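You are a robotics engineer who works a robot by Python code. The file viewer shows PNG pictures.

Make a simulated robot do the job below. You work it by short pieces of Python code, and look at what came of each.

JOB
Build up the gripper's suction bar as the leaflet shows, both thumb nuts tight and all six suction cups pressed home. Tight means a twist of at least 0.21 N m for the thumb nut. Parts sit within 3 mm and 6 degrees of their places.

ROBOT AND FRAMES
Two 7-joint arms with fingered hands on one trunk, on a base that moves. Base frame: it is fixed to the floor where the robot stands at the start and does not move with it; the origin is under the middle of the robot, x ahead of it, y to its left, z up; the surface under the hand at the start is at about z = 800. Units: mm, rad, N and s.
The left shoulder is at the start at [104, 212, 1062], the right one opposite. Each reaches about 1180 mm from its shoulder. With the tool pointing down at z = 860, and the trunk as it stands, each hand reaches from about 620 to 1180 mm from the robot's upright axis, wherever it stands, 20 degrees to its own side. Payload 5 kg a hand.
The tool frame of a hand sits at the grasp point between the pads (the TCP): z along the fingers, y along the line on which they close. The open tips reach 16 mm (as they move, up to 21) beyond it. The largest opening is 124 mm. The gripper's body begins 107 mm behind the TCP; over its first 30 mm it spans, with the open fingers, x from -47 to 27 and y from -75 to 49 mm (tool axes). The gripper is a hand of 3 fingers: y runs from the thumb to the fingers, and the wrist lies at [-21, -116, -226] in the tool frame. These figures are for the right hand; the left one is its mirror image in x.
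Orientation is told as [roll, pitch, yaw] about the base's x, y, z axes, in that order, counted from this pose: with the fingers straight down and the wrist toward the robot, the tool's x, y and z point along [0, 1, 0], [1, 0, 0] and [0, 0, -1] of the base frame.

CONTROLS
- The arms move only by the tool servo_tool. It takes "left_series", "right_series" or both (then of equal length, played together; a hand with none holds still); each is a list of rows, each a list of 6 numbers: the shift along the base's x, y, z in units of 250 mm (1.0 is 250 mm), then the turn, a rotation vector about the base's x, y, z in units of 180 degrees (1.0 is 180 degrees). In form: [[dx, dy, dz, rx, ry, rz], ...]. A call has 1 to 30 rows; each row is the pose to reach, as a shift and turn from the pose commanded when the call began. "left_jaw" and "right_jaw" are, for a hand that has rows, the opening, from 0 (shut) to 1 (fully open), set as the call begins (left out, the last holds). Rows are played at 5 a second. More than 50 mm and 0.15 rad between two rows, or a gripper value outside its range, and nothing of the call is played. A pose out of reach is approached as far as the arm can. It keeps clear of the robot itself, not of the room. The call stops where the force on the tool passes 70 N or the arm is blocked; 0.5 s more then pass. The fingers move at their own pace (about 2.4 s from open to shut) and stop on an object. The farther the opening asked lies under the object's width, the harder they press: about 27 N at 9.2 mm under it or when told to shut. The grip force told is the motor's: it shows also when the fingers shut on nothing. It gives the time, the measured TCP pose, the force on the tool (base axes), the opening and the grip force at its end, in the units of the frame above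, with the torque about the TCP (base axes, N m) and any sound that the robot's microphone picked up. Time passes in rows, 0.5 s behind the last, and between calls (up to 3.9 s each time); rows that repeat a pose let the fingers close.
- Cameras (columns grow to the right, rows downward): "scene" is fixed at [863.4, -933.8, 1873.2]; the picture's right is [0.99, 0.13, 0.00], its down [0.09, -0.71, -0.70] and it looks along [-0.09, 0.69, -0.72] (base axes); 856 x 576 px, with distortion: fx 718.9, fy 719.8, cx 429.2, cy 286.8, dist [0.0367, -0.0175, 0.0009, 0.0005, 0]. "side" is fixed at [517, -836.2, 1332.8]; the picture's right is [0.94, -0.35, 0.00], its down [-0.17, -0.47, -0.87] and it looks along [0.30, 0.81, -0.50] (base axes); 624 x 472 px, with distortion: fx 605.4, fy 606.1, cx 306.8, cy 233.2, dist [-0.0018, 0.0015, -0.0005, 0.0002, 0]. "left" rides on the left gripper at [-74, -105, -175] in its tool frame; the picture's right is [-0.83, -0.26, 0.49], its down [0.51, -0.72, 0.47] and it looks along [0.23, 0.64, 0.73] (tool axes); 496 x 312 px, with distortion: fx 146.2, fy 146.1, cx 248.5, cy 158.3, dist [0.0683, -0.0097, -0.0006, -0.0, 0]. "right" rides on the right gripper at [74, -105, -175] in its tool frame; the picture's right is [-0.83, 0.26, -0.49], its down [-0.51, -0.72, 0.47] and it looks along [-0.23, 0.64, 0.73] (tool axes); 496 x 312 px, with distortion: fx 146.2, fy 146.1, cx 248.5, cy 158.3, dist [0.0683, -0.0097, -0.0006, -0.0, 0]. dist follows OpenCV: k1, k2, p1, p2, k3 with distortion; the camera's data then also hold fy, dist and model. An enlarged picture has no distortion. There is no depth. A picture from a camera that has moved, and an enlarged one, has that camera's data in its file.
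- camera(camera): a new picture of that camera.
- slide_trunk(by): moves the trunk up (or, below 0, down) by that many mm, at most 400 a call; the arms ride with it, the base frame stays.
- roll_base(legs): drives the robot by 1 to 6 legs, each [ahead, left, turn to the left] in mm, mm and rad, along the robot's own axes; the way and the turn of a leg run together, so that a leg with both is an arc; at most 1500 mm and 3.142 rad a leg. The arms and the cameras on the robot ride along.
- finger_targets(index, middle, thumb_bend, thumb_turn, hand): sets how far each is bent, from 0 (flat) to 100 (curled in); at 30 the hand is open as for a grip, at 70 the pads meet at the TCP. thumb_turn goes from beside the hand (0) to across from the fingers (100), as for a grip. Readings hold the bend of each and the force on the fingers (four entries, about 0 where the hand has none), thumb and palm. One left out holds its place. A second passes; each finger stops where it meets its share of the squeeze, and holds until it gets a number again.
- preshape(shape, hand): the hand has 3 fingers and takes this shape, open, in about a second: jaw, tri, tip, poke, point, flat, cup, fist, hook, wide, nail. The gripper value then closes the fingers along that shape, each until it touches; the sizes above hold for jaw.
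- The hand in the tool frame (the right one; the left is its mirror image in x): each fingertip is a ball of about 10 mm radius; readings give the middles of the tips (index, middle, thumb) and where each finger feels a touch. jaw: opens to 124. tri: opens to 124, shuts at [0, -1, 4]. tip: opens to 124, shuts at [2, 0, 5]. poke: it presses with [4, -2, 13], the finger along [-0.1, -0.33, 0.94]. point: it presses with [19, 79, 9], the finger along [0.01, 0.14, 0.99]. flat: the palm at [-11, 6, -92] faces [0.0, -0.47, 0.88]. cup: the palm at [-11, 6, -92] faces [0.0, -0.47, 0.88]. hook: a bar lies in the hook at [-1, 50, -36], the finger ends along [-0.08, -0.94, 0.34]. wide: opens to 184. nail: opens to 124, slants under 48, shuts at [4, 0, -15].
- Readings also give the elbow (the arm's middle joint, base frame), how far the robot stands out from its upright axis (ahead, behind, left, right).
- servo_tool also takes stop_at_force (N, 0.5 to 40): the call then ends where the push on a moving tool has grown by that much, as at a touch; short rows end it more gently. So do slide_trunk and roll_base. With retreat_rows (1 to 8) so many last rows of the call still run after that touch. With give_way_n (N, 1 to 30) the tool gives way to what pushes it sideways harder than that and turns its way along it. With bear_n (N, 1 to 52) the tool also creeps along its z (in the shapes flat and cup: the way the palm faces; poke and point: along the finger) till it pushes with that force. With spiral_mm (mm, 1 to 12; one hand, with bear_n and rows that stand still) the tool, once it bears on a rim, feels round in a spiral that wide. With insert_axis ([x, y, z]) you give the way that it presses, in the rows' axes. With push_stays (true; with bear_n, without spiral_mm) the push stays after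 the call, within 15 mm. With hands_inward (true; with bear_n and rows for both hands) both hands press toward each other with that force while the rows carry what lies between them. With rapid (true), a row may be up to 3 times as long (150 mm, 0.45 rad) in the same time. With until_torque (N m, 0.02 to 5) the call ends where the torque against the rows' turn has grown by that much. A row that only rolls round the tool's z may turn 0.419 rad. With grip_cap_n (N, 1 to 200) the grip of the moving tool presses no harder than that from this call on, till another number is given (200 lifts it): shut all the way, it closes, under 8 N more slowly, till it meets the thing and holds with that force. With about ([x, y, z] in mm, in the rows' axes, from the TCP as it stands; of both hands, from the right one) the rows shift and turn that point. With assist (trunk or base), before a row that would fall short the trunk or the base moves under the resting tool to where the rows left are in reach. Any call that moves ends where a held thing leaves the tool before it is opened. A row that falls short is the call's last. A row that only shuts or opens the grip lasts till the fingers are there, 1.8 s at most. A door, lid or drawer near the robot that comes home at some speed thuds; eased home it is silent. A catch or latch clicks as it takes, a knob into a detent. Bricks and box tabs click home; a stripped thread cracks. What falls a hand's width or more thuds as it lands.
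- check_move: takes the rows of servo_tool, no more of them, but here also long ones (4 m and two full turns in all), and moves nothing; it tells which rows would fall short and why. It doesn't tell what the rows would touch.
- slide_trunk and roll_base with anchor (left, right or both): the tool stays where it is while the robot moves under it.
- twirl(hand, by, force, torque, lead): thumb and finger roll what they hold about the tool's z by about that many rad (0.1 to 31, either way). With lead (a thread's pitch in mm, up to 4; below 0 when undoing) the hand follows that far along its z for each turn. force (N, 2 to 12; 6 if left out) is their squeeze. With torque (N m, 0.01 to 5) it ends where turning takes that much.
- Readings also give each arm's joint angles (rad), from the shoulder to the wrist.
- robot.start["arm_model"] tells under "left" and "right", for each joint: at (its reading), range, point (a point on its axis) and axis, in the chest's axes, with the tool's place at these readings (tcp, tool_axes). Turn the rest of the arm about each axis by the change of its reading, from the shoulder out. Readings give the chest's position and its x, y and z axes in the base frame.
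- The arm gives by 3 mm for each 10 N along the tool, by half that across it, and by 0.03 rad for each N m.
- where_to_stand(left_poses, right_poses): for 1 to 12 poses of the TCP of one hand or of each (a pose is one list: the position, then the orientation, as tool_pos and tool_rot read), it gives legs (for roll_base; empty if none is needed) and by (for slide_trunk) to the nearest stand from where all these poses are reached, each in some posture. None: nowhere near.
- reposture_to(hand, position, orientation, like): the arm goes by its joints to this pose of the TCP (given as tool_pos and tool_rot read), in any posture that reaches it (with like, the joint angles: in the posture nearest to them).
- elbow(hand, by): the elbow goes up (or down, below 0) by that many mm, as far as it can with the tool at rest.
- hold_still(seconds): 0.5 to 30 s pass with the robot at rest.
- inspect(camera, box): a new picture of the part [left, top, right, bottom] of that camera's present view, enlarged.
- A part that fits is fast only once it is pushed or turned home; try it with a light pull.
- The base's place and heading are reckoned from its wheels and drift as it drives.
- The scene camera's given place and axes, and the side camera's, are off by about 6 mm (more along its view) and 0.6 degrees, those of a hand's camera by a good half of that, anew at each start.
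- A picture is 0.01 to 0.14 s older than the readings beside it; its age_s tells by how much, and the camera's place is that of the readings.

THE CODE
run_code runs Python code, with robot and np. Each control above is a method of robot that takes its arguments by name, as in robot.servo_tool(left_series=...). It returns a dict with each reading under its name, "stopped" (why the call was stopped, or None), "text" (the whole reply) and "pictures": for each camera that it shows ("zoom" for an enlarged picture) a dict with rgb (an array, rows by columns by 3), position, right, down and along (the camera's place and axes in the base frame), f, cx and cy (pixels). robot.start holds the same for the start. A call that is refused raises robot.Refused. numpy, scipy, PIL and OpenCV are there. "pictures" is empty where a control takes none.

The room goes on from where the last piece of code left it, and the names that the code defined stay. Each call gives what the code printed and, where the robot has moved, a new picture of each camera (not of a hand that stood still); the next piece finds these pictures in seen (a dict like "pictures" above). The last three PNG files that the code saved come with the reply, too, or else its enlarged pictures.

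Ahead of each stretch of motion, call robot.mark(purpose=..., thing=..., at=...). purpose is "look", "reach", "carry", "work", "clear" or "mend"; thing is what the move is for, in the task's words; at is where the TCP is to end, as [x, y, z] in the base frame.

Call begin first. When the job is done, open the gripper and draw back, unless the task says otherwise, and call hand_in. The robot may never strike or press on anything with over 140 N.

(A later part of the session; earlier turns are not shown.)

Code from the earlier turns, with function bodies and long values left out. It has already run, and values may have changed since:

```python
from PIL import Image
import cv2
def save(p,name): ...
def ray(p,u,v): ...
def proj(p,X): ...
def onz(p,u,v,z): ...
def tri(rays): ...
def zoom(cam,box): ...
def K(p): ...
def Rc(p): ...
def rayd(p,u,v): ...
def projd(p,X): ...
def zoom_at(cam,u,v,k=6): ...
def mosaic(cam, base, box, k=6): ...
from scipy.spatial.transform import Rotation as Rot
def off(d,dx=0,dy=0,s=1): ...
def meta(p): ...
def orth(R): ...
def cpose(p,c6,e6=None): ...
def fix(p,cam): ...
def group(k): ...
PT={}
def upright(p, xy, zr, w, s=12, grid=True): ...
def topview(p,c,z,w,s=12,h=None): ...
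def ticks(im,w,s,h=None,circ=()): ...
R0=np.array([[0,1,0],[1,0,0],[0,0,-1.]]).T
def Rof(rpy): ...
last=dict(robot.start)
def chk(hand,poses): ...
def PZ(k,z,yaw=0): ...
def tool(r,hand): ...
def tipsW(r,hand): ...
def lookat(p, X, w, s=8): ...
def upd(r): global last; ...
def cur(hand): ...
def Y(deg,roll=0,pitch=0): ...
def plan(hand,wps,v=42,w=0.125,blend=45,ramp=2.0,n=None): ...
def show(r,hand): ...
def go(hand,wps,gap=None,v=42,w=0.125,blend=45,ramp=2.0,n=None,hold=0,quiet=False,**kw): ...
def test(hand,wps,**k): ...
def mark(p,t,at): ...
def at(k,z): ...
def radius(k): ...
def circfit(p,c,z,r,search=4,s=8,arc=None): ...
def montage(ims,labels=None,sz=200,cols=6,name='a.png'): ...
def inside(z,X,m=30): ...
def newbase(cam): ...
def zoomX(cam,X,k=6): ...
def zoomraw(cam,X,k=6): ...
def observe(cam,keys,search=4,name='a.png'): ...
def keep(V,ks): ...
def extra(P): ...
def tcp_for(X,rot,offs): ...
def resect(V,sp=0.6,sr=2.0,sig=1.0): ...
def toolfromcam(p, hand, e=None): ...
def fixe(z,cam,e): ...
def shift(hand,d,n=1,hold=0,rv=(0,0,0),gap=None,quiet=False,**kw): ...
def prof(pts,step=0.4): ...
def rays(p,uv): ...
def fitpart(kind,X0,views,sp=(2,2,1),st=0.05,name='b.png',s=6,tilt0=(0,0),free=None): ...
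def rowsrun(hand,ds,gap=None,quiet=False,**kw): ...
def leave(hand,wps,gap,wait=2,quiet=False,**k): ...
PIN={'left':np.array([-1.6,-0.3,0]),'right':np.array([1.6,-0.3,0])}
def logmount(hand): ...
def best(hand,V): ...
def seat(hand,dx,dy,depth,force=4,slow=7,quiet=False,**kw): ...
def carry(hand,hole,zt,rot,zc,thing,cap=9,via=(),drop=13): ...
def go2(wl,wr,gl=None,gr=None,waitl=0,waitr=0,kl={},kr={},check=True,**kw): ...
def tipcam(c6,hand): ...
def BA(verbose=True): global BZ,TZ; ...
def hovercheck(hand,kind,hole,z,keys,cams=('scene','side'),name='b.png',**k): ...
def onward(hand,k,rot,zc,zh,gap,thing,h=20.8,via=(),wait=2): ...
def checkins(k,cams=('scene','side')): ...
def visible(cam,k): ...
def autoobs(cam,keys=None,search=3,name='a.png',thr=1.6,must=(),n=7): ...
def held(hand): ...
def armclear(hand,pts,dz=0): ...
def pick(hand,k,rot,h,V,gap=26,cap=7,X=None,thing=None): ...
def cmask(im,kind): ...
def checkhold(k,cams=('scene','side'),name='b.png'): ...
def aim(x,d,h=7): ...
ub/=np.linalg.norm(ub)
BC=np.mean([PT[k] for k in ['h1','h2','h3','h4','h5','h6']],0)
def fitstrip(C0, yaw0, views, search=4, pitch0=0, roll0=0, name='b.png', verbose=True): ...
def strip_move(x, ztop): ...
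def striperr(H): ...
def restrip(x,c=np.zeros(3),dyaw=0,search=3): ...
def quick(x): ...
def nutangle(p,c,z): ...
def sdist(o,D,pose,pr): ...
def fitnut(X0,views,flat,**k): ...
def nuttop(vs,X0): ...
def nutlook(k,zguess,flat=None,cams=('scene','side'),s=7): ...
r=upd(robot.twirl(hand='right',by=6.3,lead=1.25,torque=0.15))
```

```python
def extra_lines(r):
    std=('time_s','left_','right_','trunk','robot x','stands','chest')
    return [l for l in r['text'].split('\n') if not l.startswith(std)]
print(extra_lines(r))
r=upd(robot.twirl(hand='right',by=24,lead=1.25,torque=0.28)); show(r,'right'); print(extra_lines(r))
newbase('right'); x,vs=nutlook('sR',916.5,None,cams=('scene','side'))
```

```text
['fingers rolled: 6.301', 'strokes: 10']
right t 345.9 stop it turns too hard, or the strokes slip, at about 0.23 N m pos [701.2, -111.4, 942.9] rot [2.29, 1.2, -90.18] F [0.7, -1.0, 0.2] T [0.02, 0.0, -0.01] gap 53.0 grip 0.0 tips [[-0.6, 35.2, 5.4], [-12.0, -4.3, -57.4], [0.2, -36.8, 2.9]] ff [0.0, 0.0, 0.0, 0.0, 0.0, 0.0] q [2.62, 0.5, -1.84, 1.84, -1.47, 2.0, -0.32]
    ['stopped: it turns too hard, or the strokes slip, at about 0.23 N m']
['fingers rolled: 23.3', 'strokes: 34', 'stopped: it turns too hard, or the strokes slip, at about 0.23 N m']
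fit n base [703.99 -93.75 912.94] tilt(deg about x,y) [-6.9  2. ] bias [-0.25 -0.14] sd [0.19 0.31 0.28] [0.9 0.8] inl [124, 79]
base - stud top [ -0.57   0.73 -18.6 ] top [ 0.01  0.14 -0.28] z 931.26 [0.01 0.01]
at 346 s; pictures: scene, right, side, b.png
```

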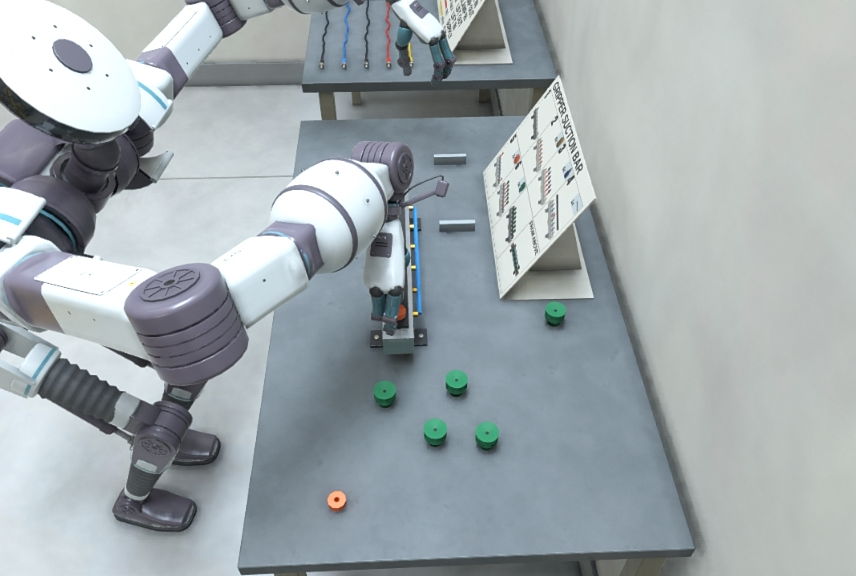

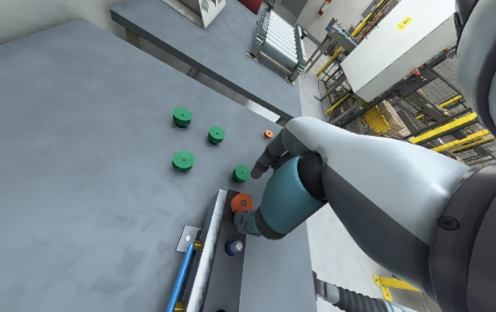

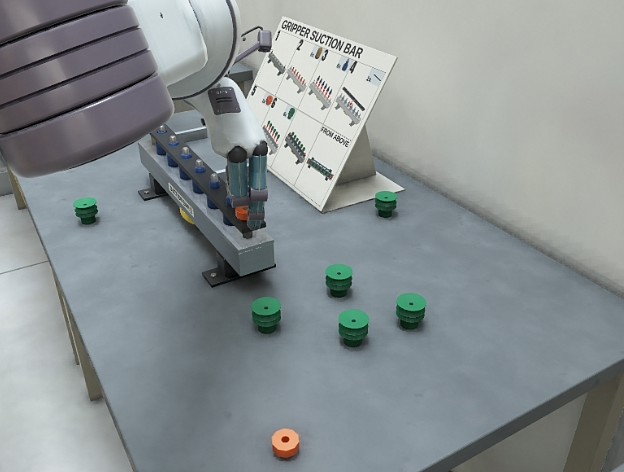

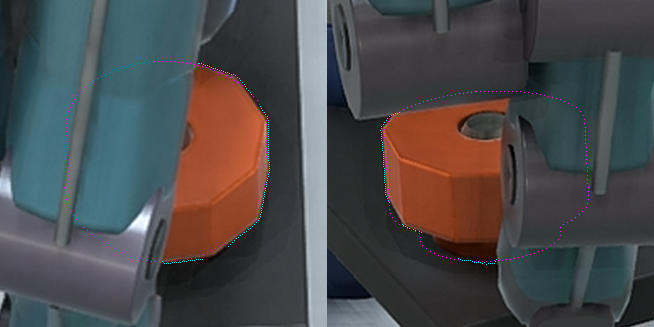

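```python
zr=zoomX('right',at('sR',930),4); save(zr,'a.png')
newbase('left'); zl=zoomX('left',at('sL',915),5); save(zl,'b.png')
save(zoomX('side',at('h3',915),3.2),'c.png')
print(last['right_elbow'],[l for l in r['text'].split('\n') if 'allow' in l])
```

```text
[510.9, -409.5, 1223.6] []
at 346 s; pictures: a.png, b.png, c.png
```

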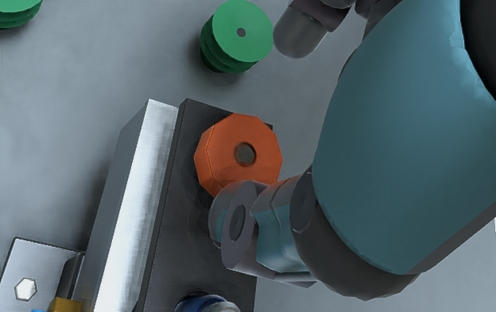

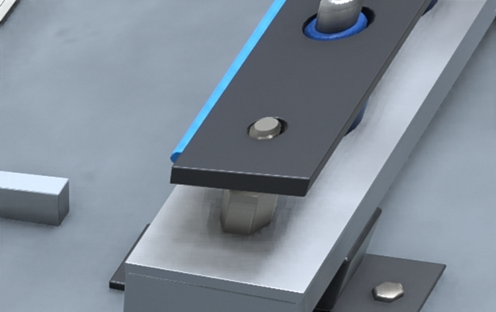

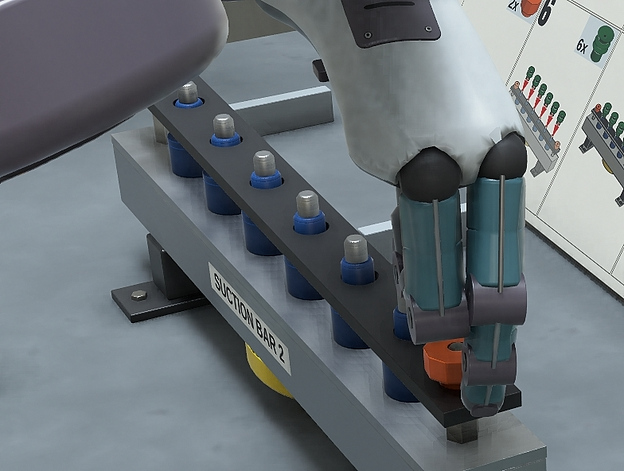

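```python
VR=autoobs('right',['g1','g2','g3','g4','n1'],n=5,name='a.png')
zr=fixe(zoomraw('right',at('sR',930)),'right',VR['e'])
def heightat(p,k,z,r,search=2.5):
    X,sc,I=circfit(p,PT[k],z,r,search); o=np.array(p['position']); hd=np.linalg.norm((PT[k]-o)[:2]); u=(PT[k]-o)[:2]/hd; e=(X-PT[k])[:2]
    return z+(e@u)*(o[2]-z)/hd, e@[u[1],-u[0]], I
h,l,I=heightat(zr,'sR',931.3,4.4); print('nut top',round(h,2),round(l,2))
a,amp,r0,im=nutangle(zr,PT['sR'],h); print('corner at',a,amp,r0)
a2,amp,r0,im2=nutangle(zoomX('scene',at('sR',930)),PT['sR'],h); print('corner at',a2,amp,r0)
VL=autoobs('left',['sL','oL','g6'],n=5,name='a.png'); zl=fixe(zoomraw('left',at('sL',925)),'left',VL['e'])
h2,l,I2=heightat(zl,'sL',929,5,3); print('strip left end top',round(h2,2),round(l,2))
montage([I,im,im2,I2],sz=300,name='a.png')
p,_=cur('right'); tg=tcp_for(at('sR',931.5),Y(-15),PIN['right'])
print(test('right',[([p[0],p[1],968],None),([tg[0],tg[1],968],Y(-15)),(tg,Y(-15))]))
```

```text
['g1 [ 1.8 -0.8]', 'g2 [ 1.2 -1. ]', 'g3 [ 1.3 -0.4]', 'g4 [ 1.  -0.6]', 'n1 [2.2 0.2]']
e [-0.52  0.94  0.41  1.   -1.91  0.42] res [1.  0.8 0.3 0.8 0.8]
nut top 930.87 -0.64
corner at -14.817782508509358 0.5032068168780885 14.86369576279825
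corner at -3.0974754228409647 0.10822111169977308 14.307198820295701
['sL [-1.7  1.6]', 'oL [-1.4  1.4]']
e [ 0.46 -0.14  0.43 -1.32  0.64  1.78] res [0.7 0.2]
strip left end top 929.43 0.89
every row is in reach
at 346 s; pictures: scene, side, a.png
```

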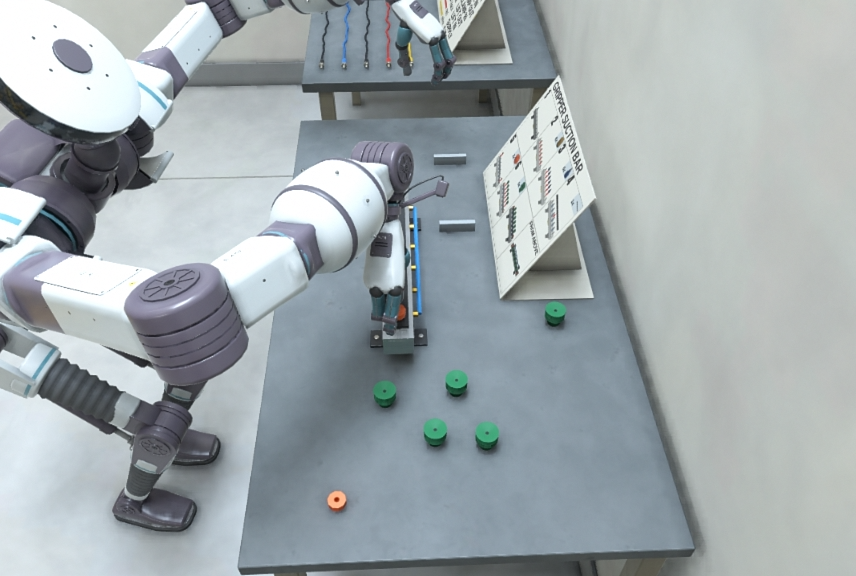

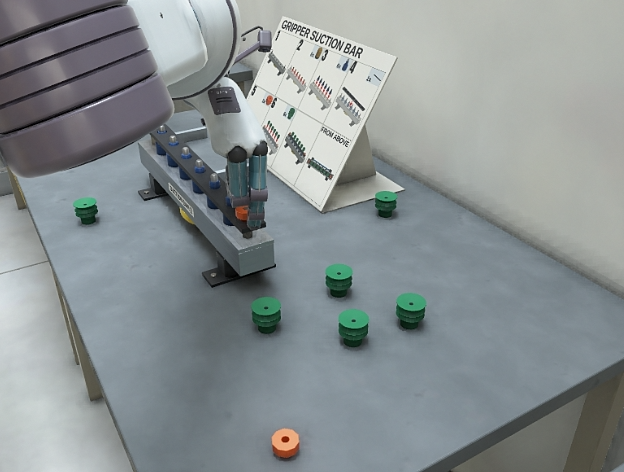

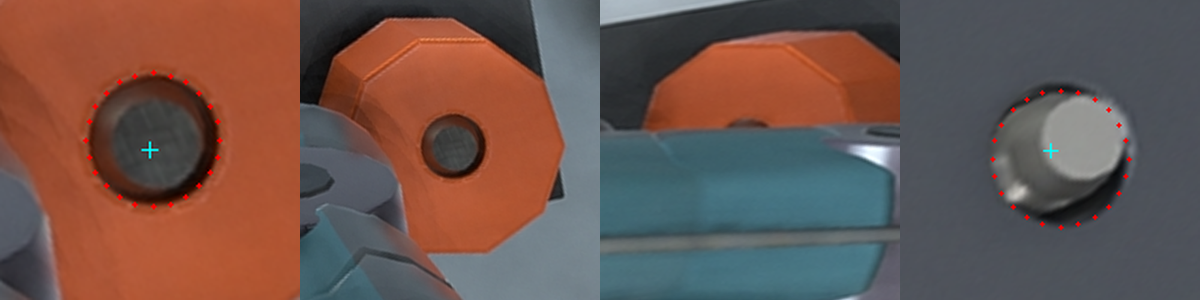

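```python
pe=best('right',VR); p,_=cur('right'); rot=Y(-35); tg=tcp_for(at('sR',930.8),rot,PIN['right'])+(p-pe)
mark('mend','thumb nut 1',tg)
wp=[([p[0],p[1],962],None),([tg[0],tg[1],958],rot),([tg[0],tg[1],950],rot)]; print(test('right',wp,blend=10))
r=go('right',wp,gap=40,v=25,blend=10); print(last['right_elbow'])
VR=autoobs('right',['g1','g2','g3','g4','oR','g5'],n=5,name='a.png')
```

```text
tool by cam [ 700.6  -110.35  941.87] read [ 701.2 -111.4  942.9]
every row is in reach
right t 348.5 stop None pos [704.9, -96.2, 948.8] rot [-0.4, -0.17, -34.72] F [0.3, 0.6, 0.0] T [0.03, 0.05, 0.01] gap 36.9 grip 0.1 tips [[1.4, 29.4, 5.9], [-13.9, -4.3, -57.6], [-0.6, -31.2, 4.5]] ff [0.1, 0.0, 0.0, 0.1, 0.0, 0.0] q [2.68, 0.63, -1.85, 2.07, -1.84, 1.67, -1.16]
[471.0, -467.5, 1236.9]
['g2 [ 2.1 -0.6]', 'g4 [ 2.1 -0.5]', 'oR [ 1.9 -0.8]', 'g5 [ 2.3 -0.6]']
e [-1.14  0.51  0.2   2.23  0.28  0.27] res [0.3 0.7 0.6 0.4]
at 349 s; pictures: scene, right, side, a.png
```

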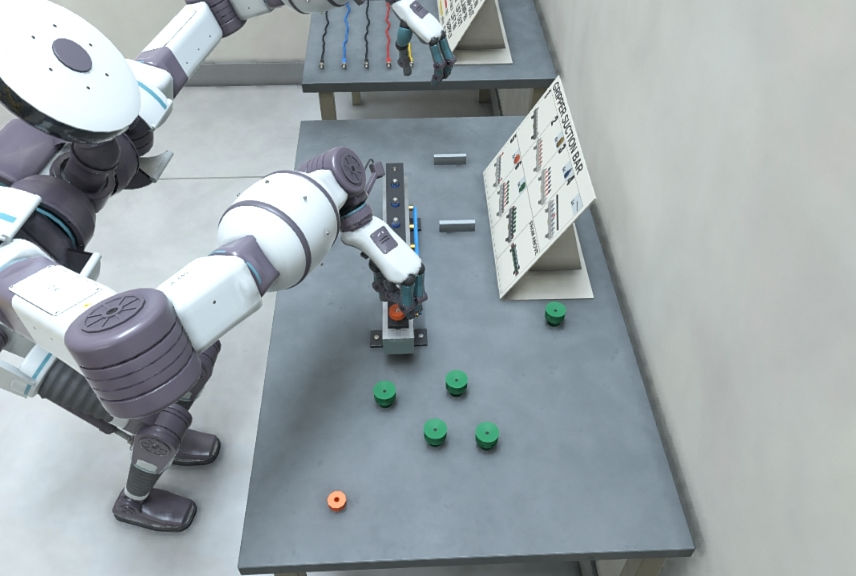

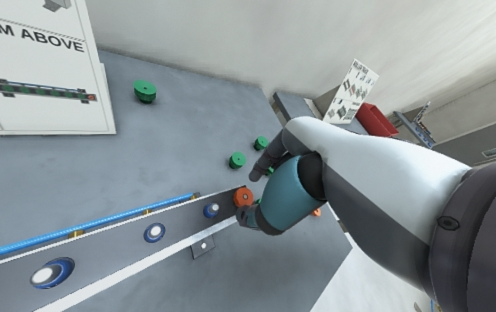

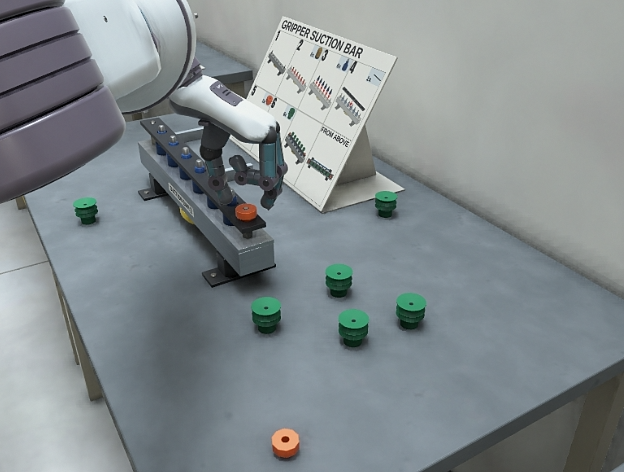

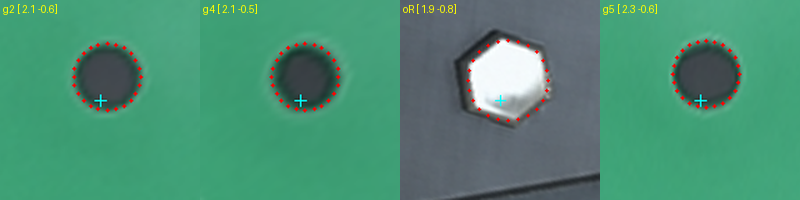

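```python
def turn_about(hand,deg,n,lead=1.25,axis_off=None,hold=0,**kw):
    # yaw by deg about the pinch axis; deg>0 (anticlockwise from above) undoes
    p,r0=cur(hand); o=r0.as_matrix()@R0@(PIN[hand] if axis_off is None else axis_off); o[2]=0; ds=[]
    for i in range(1,n+1):
        a=np.radians(deg)*i/n; s=o-Rot.from_euler('z',a).apply(o); ds.append((s[0],s[1],lead*a/2/np.pi,0,0,a))
    return rowsrun(hand,ds+[ds[-1]]*hold,**kw)
pe=best('right',VR); p,_=cur('right'); tg=tcp_for(at('sR',930.8),rot,PIN['right']); d=tg-pe; print(d)
go('right',[(p+d*[1,1,.3],rot),(p+d,rot)],v=10,blend=4,ramp=1.5,stop_at_force=5)
r=shift('right',[0,0,0],hold=3,gap=0,grip_cap_n=22); print(r.get('right_touch'))
r=turn_about('right',12,3,hold=2); print(r.get('right_touch'),extra_lines(r))
zs=zoomX('scene',at('sR',930)); zd=zoomX('side',at('sR',930))
Image.fromarray(np.hstack([lookat(z,at('sR',925),35,6)['rgb'] for z in (zs,zd)])).save('b.png')
```

```text
tool by cam [705.38 -96.15 950.15] read [704.9 -96.2 948.8]
[ -0.61972718   0.54558787 -18.94374331]
right t 349.7 stop None pos [706.1, -95.8, 930.9] rot [0.06, 0.34, -34.72] F [0.0, 0.0, -0.4] T [0.02, 0.0, -0.04] gap 36.9 grip 0.0 tips [[1.4, 29.4, 5.9], [-13.9, -4.3, -57.6], [-0.6, -31.2, 4.5]] ff [0.0, 0.0, 0.0, 0.0, 0.1, 0.0] q [2.65, 0.64, -1.86, 2.08, -1.86, 1.66, -1.14]
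right t 351.7 stop None pos [704.8, -96.7, 928.4] rot [0.11, 0.46, -35.12] F [0.0, 0.3, -0.1] T [0.02, 0.04, 0.08] gap 23.5 grip 15.8 tips [[2.0, 20.3, 4.7], [-11.7, -4.4, -70.2], [-1.0, -22.6, 2.6]] ff [15.1, 0.1, 0.0, 0.0, 17.5, 0.0] q [2.65, 0.64, -1.86, 2.08, -1.86, 1.66, -1.14]
[[1.4, 11.7, 5.6], None, [1.0, -17.8, 4.8]]
right t 353.0 stop None pos [705.0, -96.4, 929.4] rot [0.06, 0.06, -23.38] F [-1.3, -1.3, 0.0] T [-0.02, -0.02, -0.12] gap 21.8 grip 21.8 tips [[2.0, 20.3, 4.7], [-12.1, -2.8, -70.9], [1.9, -22.0, 3.8]] ff [18.6, 0.0, 0.0, 0.0, 19.0, 0.1] q [2.66, 0.69, -1.86, 2.12, -1.91, 1.55, -1.32]
[[2.3, 14.0, 5.5], None, [2.0, -14.2, 2.6]] ["right joints allow a turn about the tool's z of: [4.712, -1.222]"]
at 353 s; pictures: scene, right, side, b.png
```

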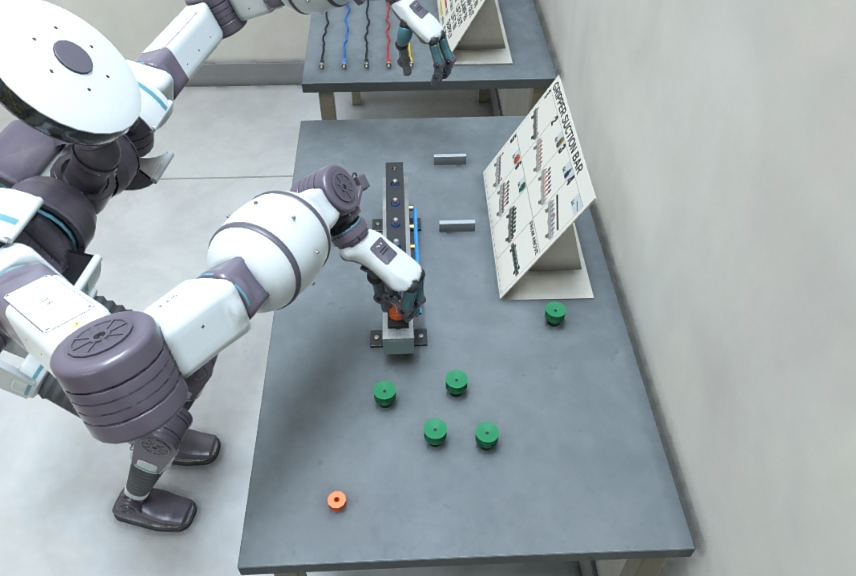

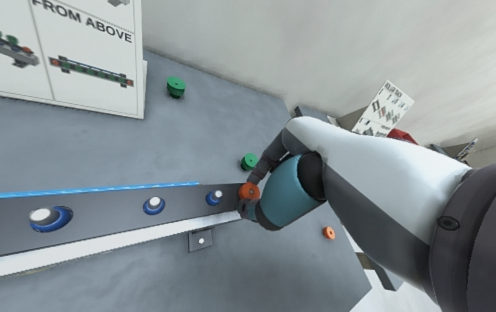

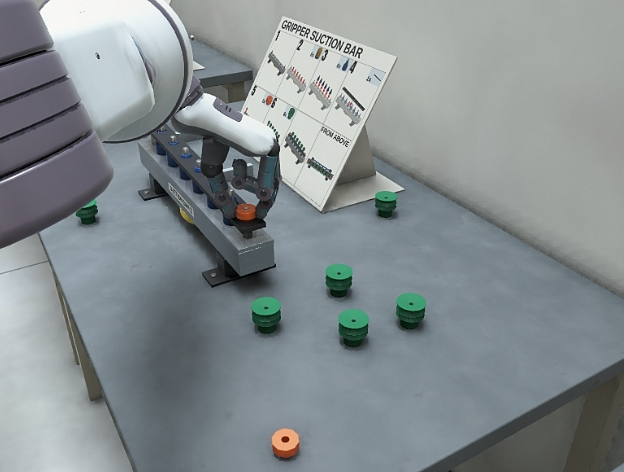

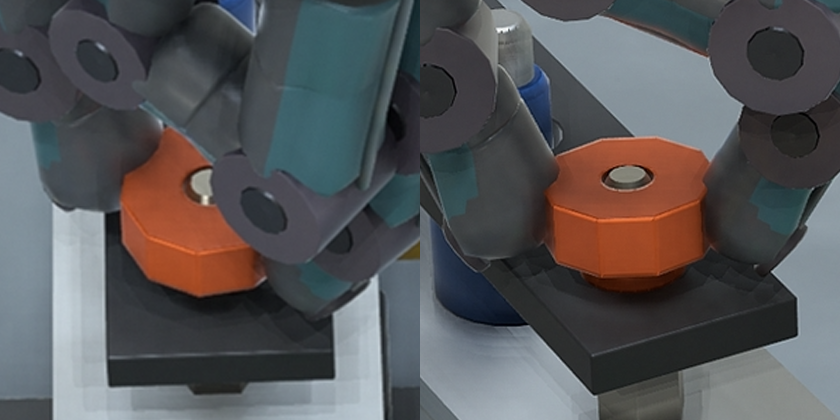

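```python
def corners(k,z):
    out=[]
    for cm in ('scene','side'):
        zz=zoomX(cm,at(k,z)); out.append(topview(zz,PT[k],z,22,7))
    return out
im0=[topview(z,PT['sR'],931.2,22,7) for z in (zs,zd)]
r=turn_about('right',45,7,hold=2); print(r.get('right_touch'),extra_lines(r))
montage(im0+corners('sR',931.3),sz=308,name='b.png')
zl=fixe(zoomraw('left',at('sL',925)),'left',VL['e']); print(heightat(zl,'sL',928.5,5,3)[:2])
```

```text
right t 355.3 stop None pos [706.5, -95.8, 930.0] rot [0.0, 0.11, 22.0] F [-0.2, -0.4, -0.4] T [0.05, -0.06, -0.05] gap 21.7 grip 22.1 tips [[2.8, 19.6, 5.2], [-12.1, -2.8, -70.9], [-0.7, -23.1, 3.6]] ff [16.0, 0.0, 0.0, 0.1, 16.4, 0.1] q [2.61, 0.87, -1.83, 2.12, -1.85, 1.07, -2.17]
[[2.1, 12.1, 5.6], None, [-0.1, -14.6, 3.0]] ["right joints allow a turn about the tool's z of: [5.585, -0.524]"]
(np.float64(931.9882856025888), np.float64(-0.7071137921845305))
at 355 s; pictures: scene, right, side, b.png
```

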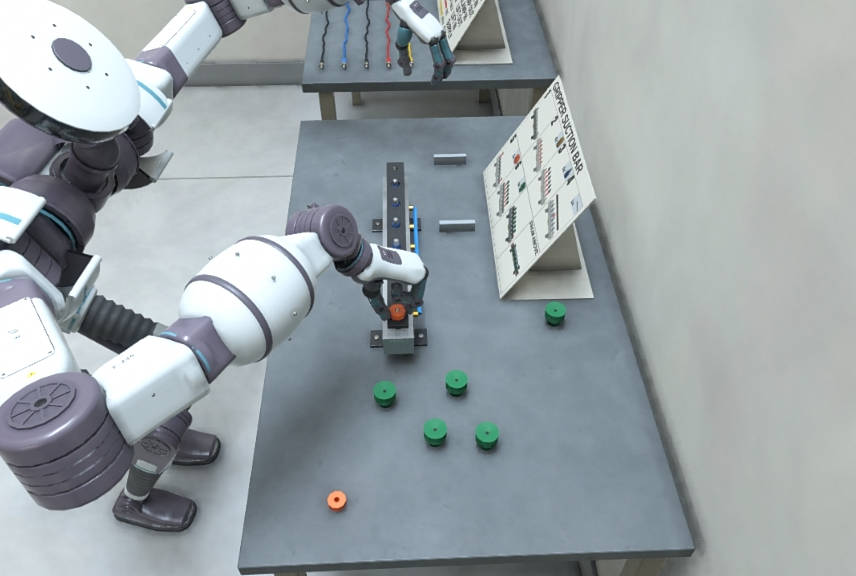

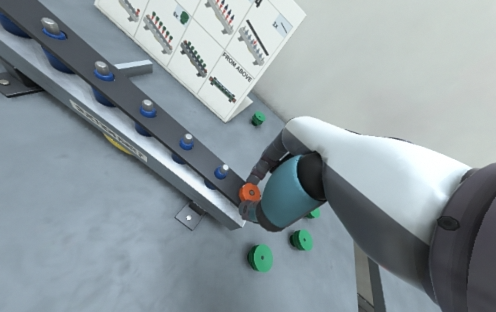

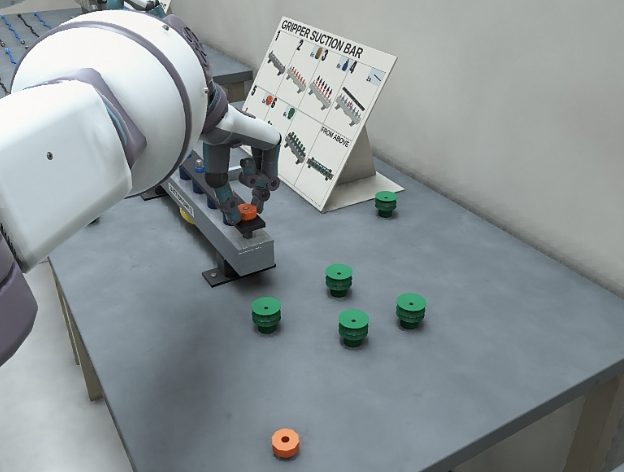

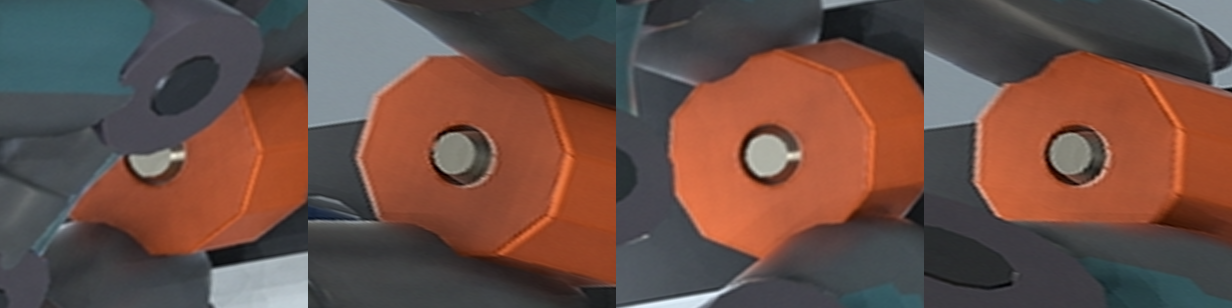

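```python
r=upd(robot.twirl(hand='right',by=-7.5,lead=-1.25,force=8)); show(r,'right'); print(extra_lines(r))
newbase('right'); x,vs=nutlook('sR',916,None,cams=('scene','side'))
newbase('left'); zl=zoomX('left',at('sL',915),5); save(zl,'a.png')
```

```text
right t 423.0 stop None pos [705.4, -93.7, 931.8] rot [0.8, 1.38, 29.74] F [-0.1, -0.6, 0.0] T [-0.03, -0.03, 0.01] gap 80.6 grip 0.0 tips [[0.6, 47.6, 5.9], [-13.0, -3.7, -56.8], [0.7, -51.4, 4.0]] ff [0.0, 0.0, 0.0, 0.1, 0.0, 0.1] q [2.4, 0.9, -1.57, 2.08, -1.8, 1.15, -2.4]
['fingers rolled: -4.363', 'strokes: 4']
fit n base [703.98 -94.42 915.01] tilt(deg about x,y) [-1.7  1.7] bias [-0.22 -0.45] sd [0.09 0.18 0.12] [0.5 0.5] inl [247, 201]
base - stud top [ -0.58   0.06 -16.53] top [-0.09  0.16  0.68] z 932.22 [0.03 0.03]
at 423 s; pictures: scene, right, side, b.png, a.png
```

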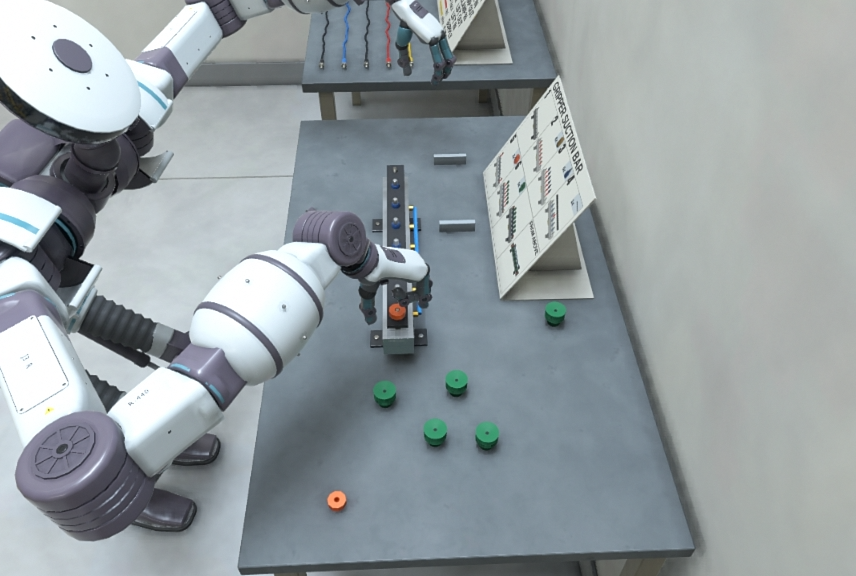

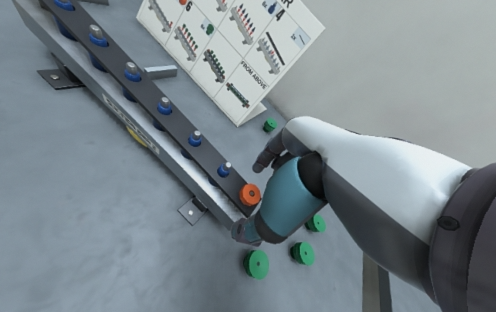

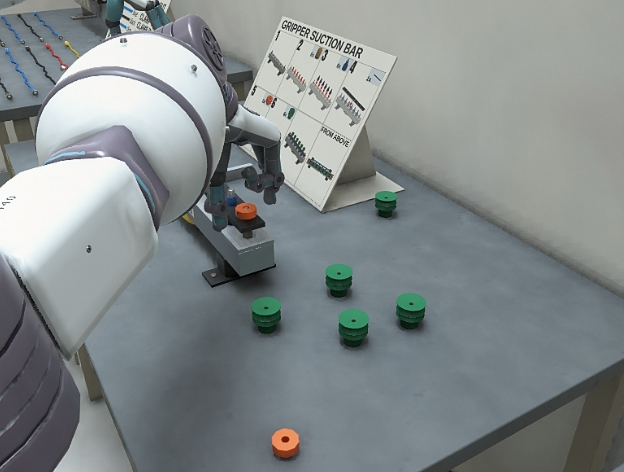

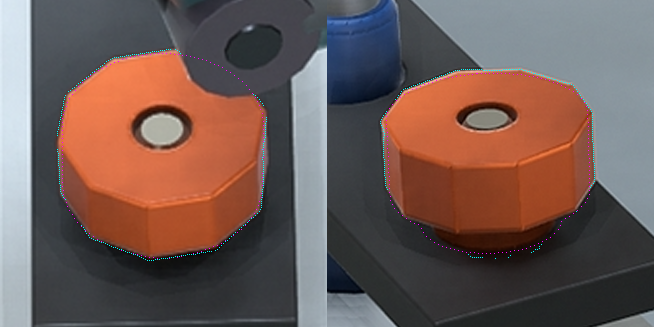

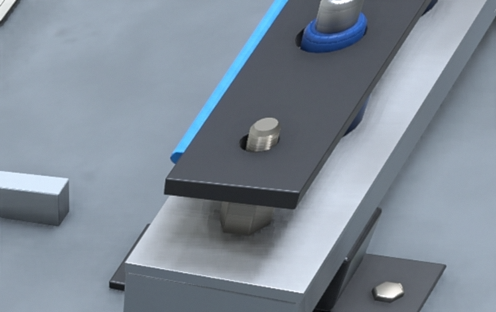

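```python
def stripz(cam,e,ks,zg,search=3):
    out=[];ims=[]
    for k,z in zip(ks,zg):
        zz=fixe(zoomraw(cam,at(k,z)),cam,e); o=np.array(zz['position']); ang=np.degrees(np.arctan2(-(o[0]-PT[k][0]),-(o[1]-PT[k][1])))
        X,sc,I=circfit(zz,PT[k],z,5 if k[0]=='s' else 9,search,arc=(ang-100,ang+100)); hd=np.linalg.norm((PT[k]-o)[:2]); u=(PT[k]-o)[:2]/hd
        out.append(round(float(z+((X-PT[k])[:2]@u)*(o[2]-z)/hd),1)); ims.append(I)
    print(cam,dict(zip(ks,out))); return ims
VL=autoobs('left',['sL','oL','g6'],n=5,name='a.png'); VR=autoobs('right',['g1','g2','g3','g4','oR','g5','oL'],n=5,name='a.png')
ims=stripz('left',VL['e'],['sL','h6'],[924,922.5])+stripz('right',VR['e'],['h1','h2','h3','h4'],[916,917,918.5,920])
montage(ims,name='a.png')
for c in ('scene','side'): print(nutangle(zoomX(c,at('sR',930)),PT['sR'],932.2)[:3])
```

```text
['sL [-1.7  1.6]', 'oL [-1.4  1.4]']
e [ 0.46 -0.15  0.44 -1.33  0.66  1.73] res [0.7 0.2]
['g1 [0.2 1.3]', 'g3 [0.6 1.4]', 'g4 [0.7 1.6]', 'oR [-0.1  1.5]', 'g5 [0.7 2.5]', 'oL [-0.8  2.1]']
e [ 0.23 -0.79 -0.29  2.23 -1.09 -0.74] res [0.  0.3 0.3 0.6 0.4 0. ]
left {'sL': 924.1, 'h6': 923.1}
right {'h1': 915.0, 'h2': 916.5, 'h3': 918.0, 'h4': 919.3}
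(np.float64(-13.799216500909102), np.float64(0.5239570216638099), np.float64(14.699270242978583))
(np.float64(-16.94449109424314), np.float64(0.3162396947362102), np.float64(14.69711092425296))
at 423 s; pictures: a.png
```

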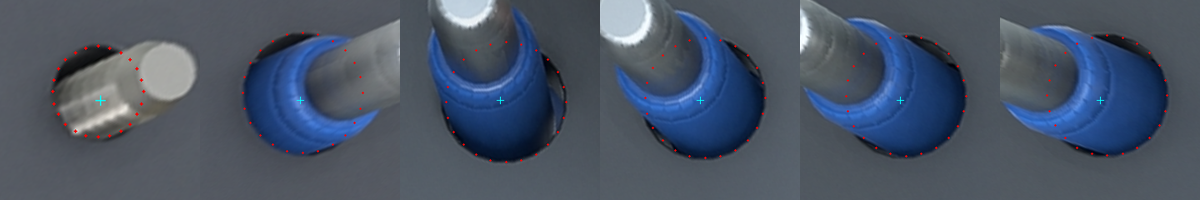

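```python
def regrip(hand,k,z,yaw,bias=np.zeros(3),cap=12,gap=38,wait=0,quiet=True):
    rot=Y(yaw); tg=tcp_for(at(k,z),rot,PIN[hand])+bias
    leave(hand,[(tg,rot)],gap=gap,wait=wait,w=0.145,ramp=1.2,quiet=True)
    r=shift(hand,[0,0,0],hold=1,gap=0,grip_cap_n=cap); return r
pe=best('right',VR); p,_=cur('right'); bias=p-pe
regrip('right','sR',932.6,-40,bias)
r=turn_about('right',88,11); 
regrip('right','sR',932.9,-40,wait=2)
r=turn_about('right',88,11)
ims=stripz('left',VL['e'],['sL','h6'],[919,918.5],4); montage(ims,name='a.png')
```

```text
tool by cam [705.8  -93.56 933.25] read [705.4 -93.7 931.8]
right t 427.1 stop None pos [705.9, -96.7, 931.3] rot [0.0, -0.17, -39.94] F [1.2, -0.5, -0.1] T [-0.02, 0.01, -0.03] gap 24.4 grip 12.2 tips [[1.7, 20.1, 5.4], [-12.8, -4.1, -66.4], [-0.2, -23.1, 3.0]] ff [11.3, 0.0, 0.0, 0.0, 10.8, 0.0] q [2.52, 0.64, -1.7, 2.06, -1.91, 1.82, -1.1]
right t 429.7 stop None pos [706.5, -95.2, 932.1] rot [0.06, -0.17, 48.01] F [-1.6, -0.1, -0.2] T [0.01, 0.01, -0.03] gap 24.4 grip 12.0 tips [[1.7, 20.1, 5.4], [-13.0, -2.9, -71.2], [-0.2, -23.1, 3.0]] ff [10.3, 0.1, 0.0, 0.1, 11.8, 0.0] q [2.43, 0.93, -1.62, 2.02, -1.59, 1.0, -2.83]
right t 435.4 stop None pos [703.6, -95.7, 932.9] rot [-0.06, 0.29, -39.99] F [0.8, -1.1, -0.2] T [-0.03, -0.03, -0.02] gap 26.9 grip 12.1 tips [[2.2, 22.6, 5.4], [-11.9, -4.9, -62.3], [0.3, -20.5, 3.7]] ff [10.5, 0.1, 0.1, 0.0, 9.7, 0.0] q [2.52, 0.63, -1.7, 2.06, -1.89, 1.82, -1.1]
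right t 438.3 stop None pos [705.3, -95.8, 933.1] rot [-0.11, 0.0, 48.01] F [0.3, -4.5, 0.8] T [-0.04, 0.0, -0.05] gap 23.3 grip 12.2 tips [[2.1, 21.2, 4.8], [-12.1, -3.1, -70.4], [-0.9, -22.8, 2.8]] ff [9.0, 0.0, 0.1, 0.1, 11.7, 0.0] q [2.44, 0.92, -1.62, 2.03, -1.59, 1.01, -2.83]
left {'sL': 924.0, 'h6': 922.9}
at 438 s; pictures: scene, right, side, a.png
```

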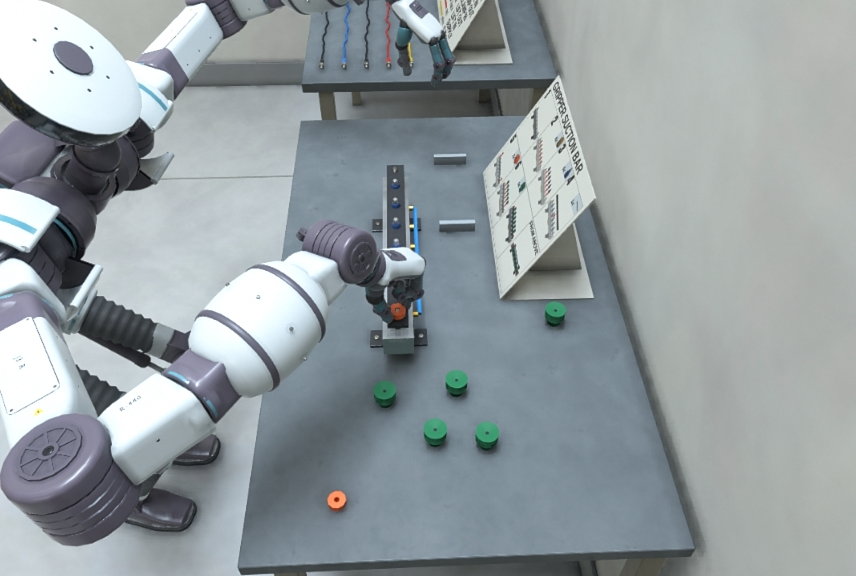

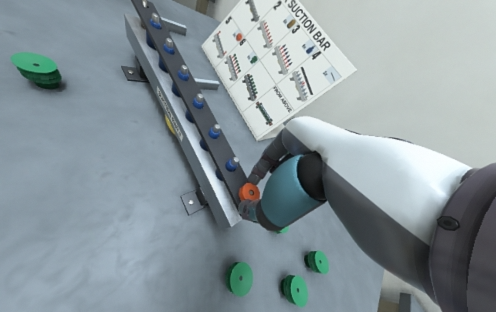

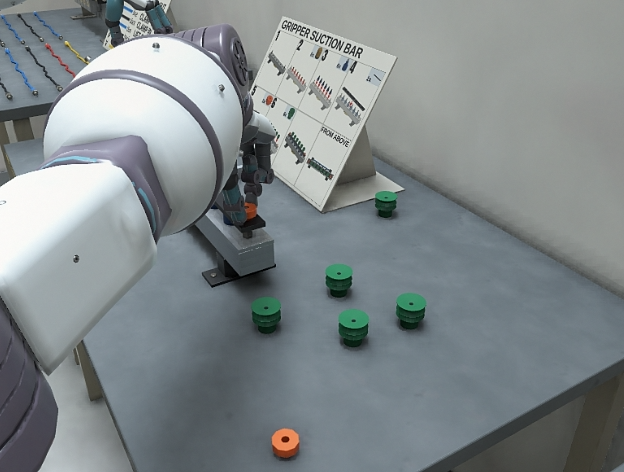

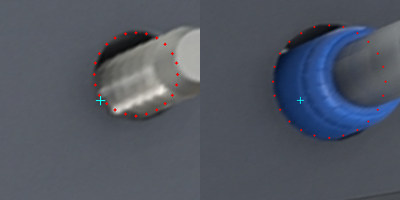

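```python
VR=autoobs('right',['g1','g2','g3','g4','oR','g6','oL'],n=5,name='a.png')
z1=zoomX('right',at('h1',905),5); z2=zoomX('right',at('h4',905),5)
Image.fromarray(np.hstack([cv2.resize(z['rgb'],None,fx=1.6,fy=1.6,interpolation=cv2.INTER_CUBIC) for z in (z1,z2)])).save('a.png')
zs=zoomX('scene',at('sR',930)); zd=zoomX('side',at('sR',930)); zr=fixe(zoomraw('right',at('sR',930)),'right',VR['e'])
print('nut top',heightat(zs,'sR',932.8,4.4)[:2],heightat(zr,'sR',932.8,4.4)[:2])
ims=stripz('right',VR['e'],['h1','h2','h3','h4'],[915.5,917,918.5,920])
Image.fromarray(np.hstack([lookat(z,at('sR',920),40,6)['rgb'] for z in (zs,zd)])).save('b.png')
save(zoomX('scene',at('h5',925)),'c.png')
```

```text
['g1 [-0.6 -0.4]', 'g3 [-0.5 -0.3]', 'g4 [-0.5 -0.1]', 'oR [-1.  -0.2]', 'g6 [-1.5  0.3]', 'oL [-1.4  0.3]']
e [ 0.51  0.31 -0.55 -0.03 -1.81 -0.51] res [0.2 0.1 0.1 0.3 0.1 0.2]
nut top (np.float64(932.8912561640018), np.float64(-0.03952454336130602)) (np.float64(932.985814959153), np.float64(-0.17101997213541592))
right {'h1': 915.8, 'h2': 916.9, 'h3': 918.1, 'h4': 919.4}
at 438 s; pictures: a.png, b.png, c.png
```

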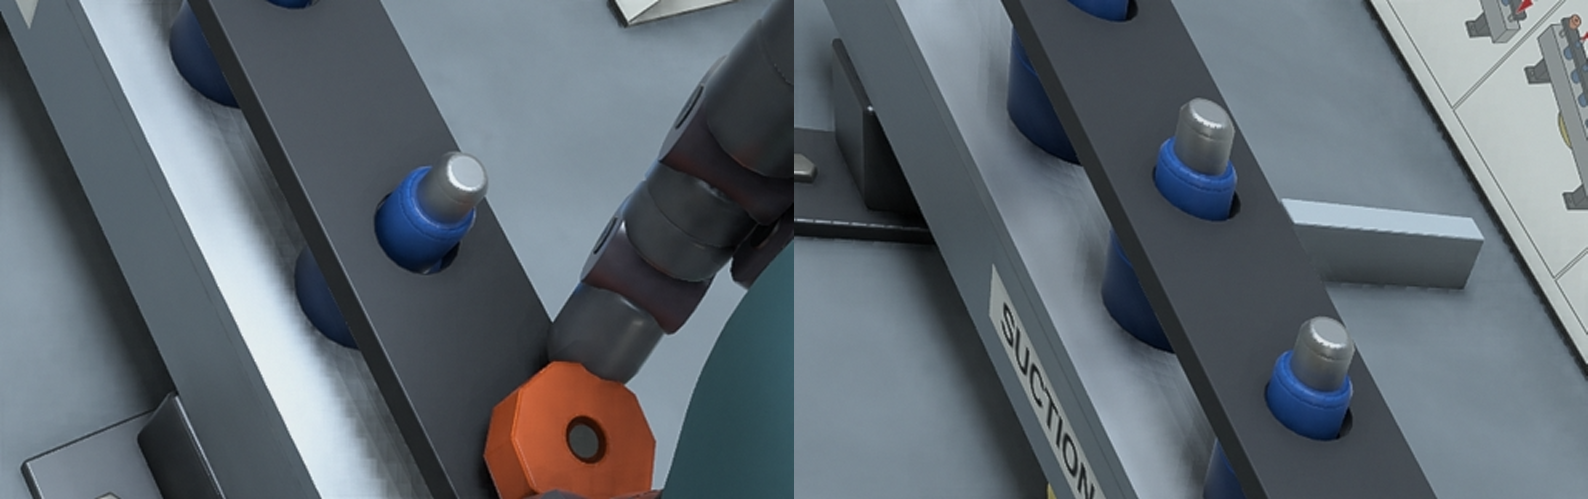

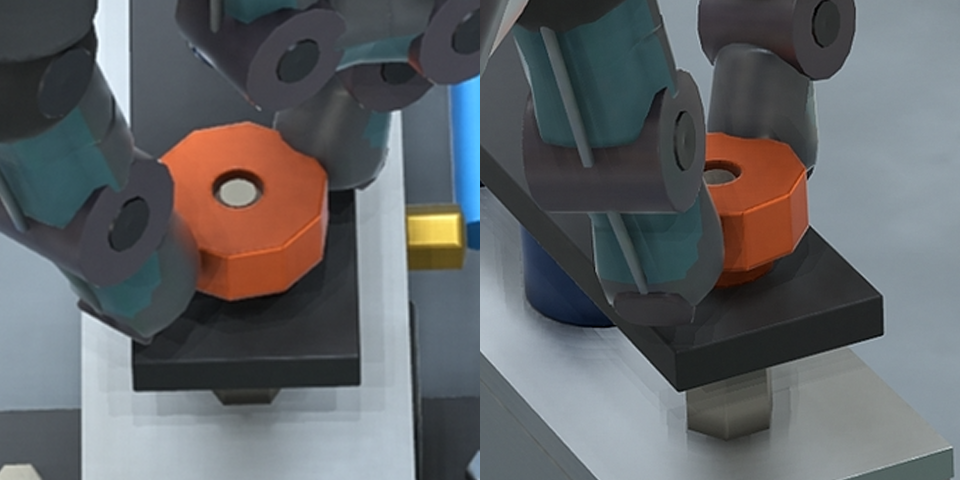

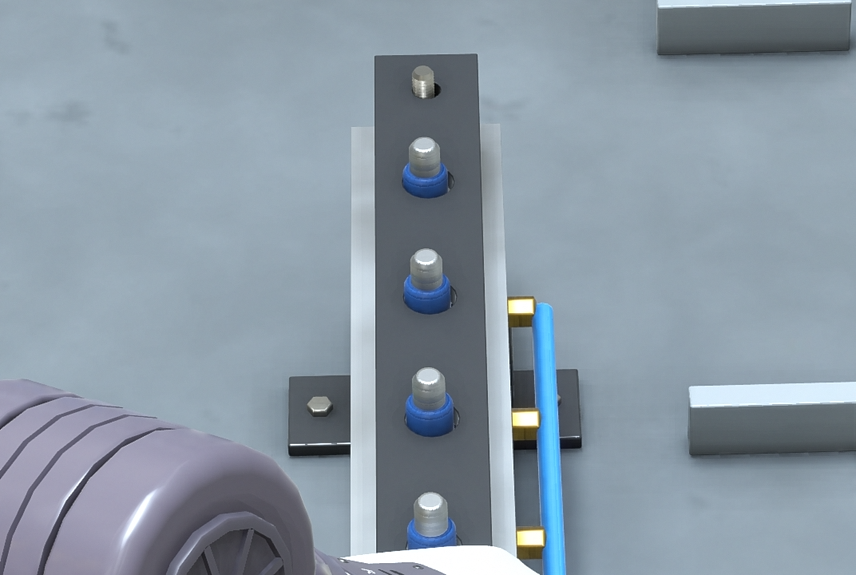

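```python
PP=BC+183*ub; mark('mend','black strip',[PP[0],PP[1],930])
upd(robot.preshape(shape='tip',hand='left'))
p,_=cur('right'); rot=Y(21.8); tr=tcp_for(at('n1',870),rot,PIN['right']); tl=tcp_for([PP[0],PP[1],952],Y(9.6),[-1.5,0,0])
go2([([tl[0],tl[1],995],Y(9.6)),(tl,Y(9.6))],[([p[0],p[1],965],None),([tr[0],tr[1],950],rot),(tr,rot)],gl=4,gr=42,waitr=2,kl=dict(v=30,blend=25))
VL=autoobs('left',['oL','oR','g6','sL','g5','g2'],name='a.png'); pe=best('left',VL); print(pe-tl)
save(zoomX('scene',[PP[0],PP[1],930]),'b.png')
```

```text
left t 442.6 stop None pos [637.3, 290.6, 951.3] rot [0.11, 0.0, 9.34] F [-0.6, -1.4, 0.1] T [0.02, -0.02, -0.02] gap 18.2 grip 0.0 tips [[-3.0, 14.7, 5.0], [13.3, -3.9, -55.9], [-0.3, -23.8, 3.8]] ff [0.0, 0.1, 0.1, 0.0, 0.1, 0.1] q [2.0, 1.22, -1.03, 2.31, 1.14, -1.64, 1.14]
right t 442.6 stop None pos [653.1, -405.6, 870.3] rot [-0.17, 0.0, 21.77] F [-0.7, 0.1, 0.3] T [-0.02, 0.01, 0.0] gap 42.9 grip 0.0 tips [[1.0, 30.2, 5.3], [-13.2, -3.5, -56.7], [0.0, -31.4, 4.2]] ff [0.1, 0.0, 0.0, 0.0, 0.0, 0.0] q [2.37, 1.51, -1.65, 2.11, -1.69, 1.0, -2.88]
['oL [-0.4 -1.7]', 'sL [ 2.9 -3.2]', 'g5 [ 0.8 -1.5]']
drop sL 9.9
e [ 0.23  0.6  -0.01  0.13  1.99 -1.85] res [0.6 0.3]
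tool by cam [638.79 291.73 951.65] read [637.3 290.6 951.3]
[-0.52706984 -0.36801865 -0.4567187 ]
at 443 s; pictures: scene, right, left, side, a.png, b.png
```

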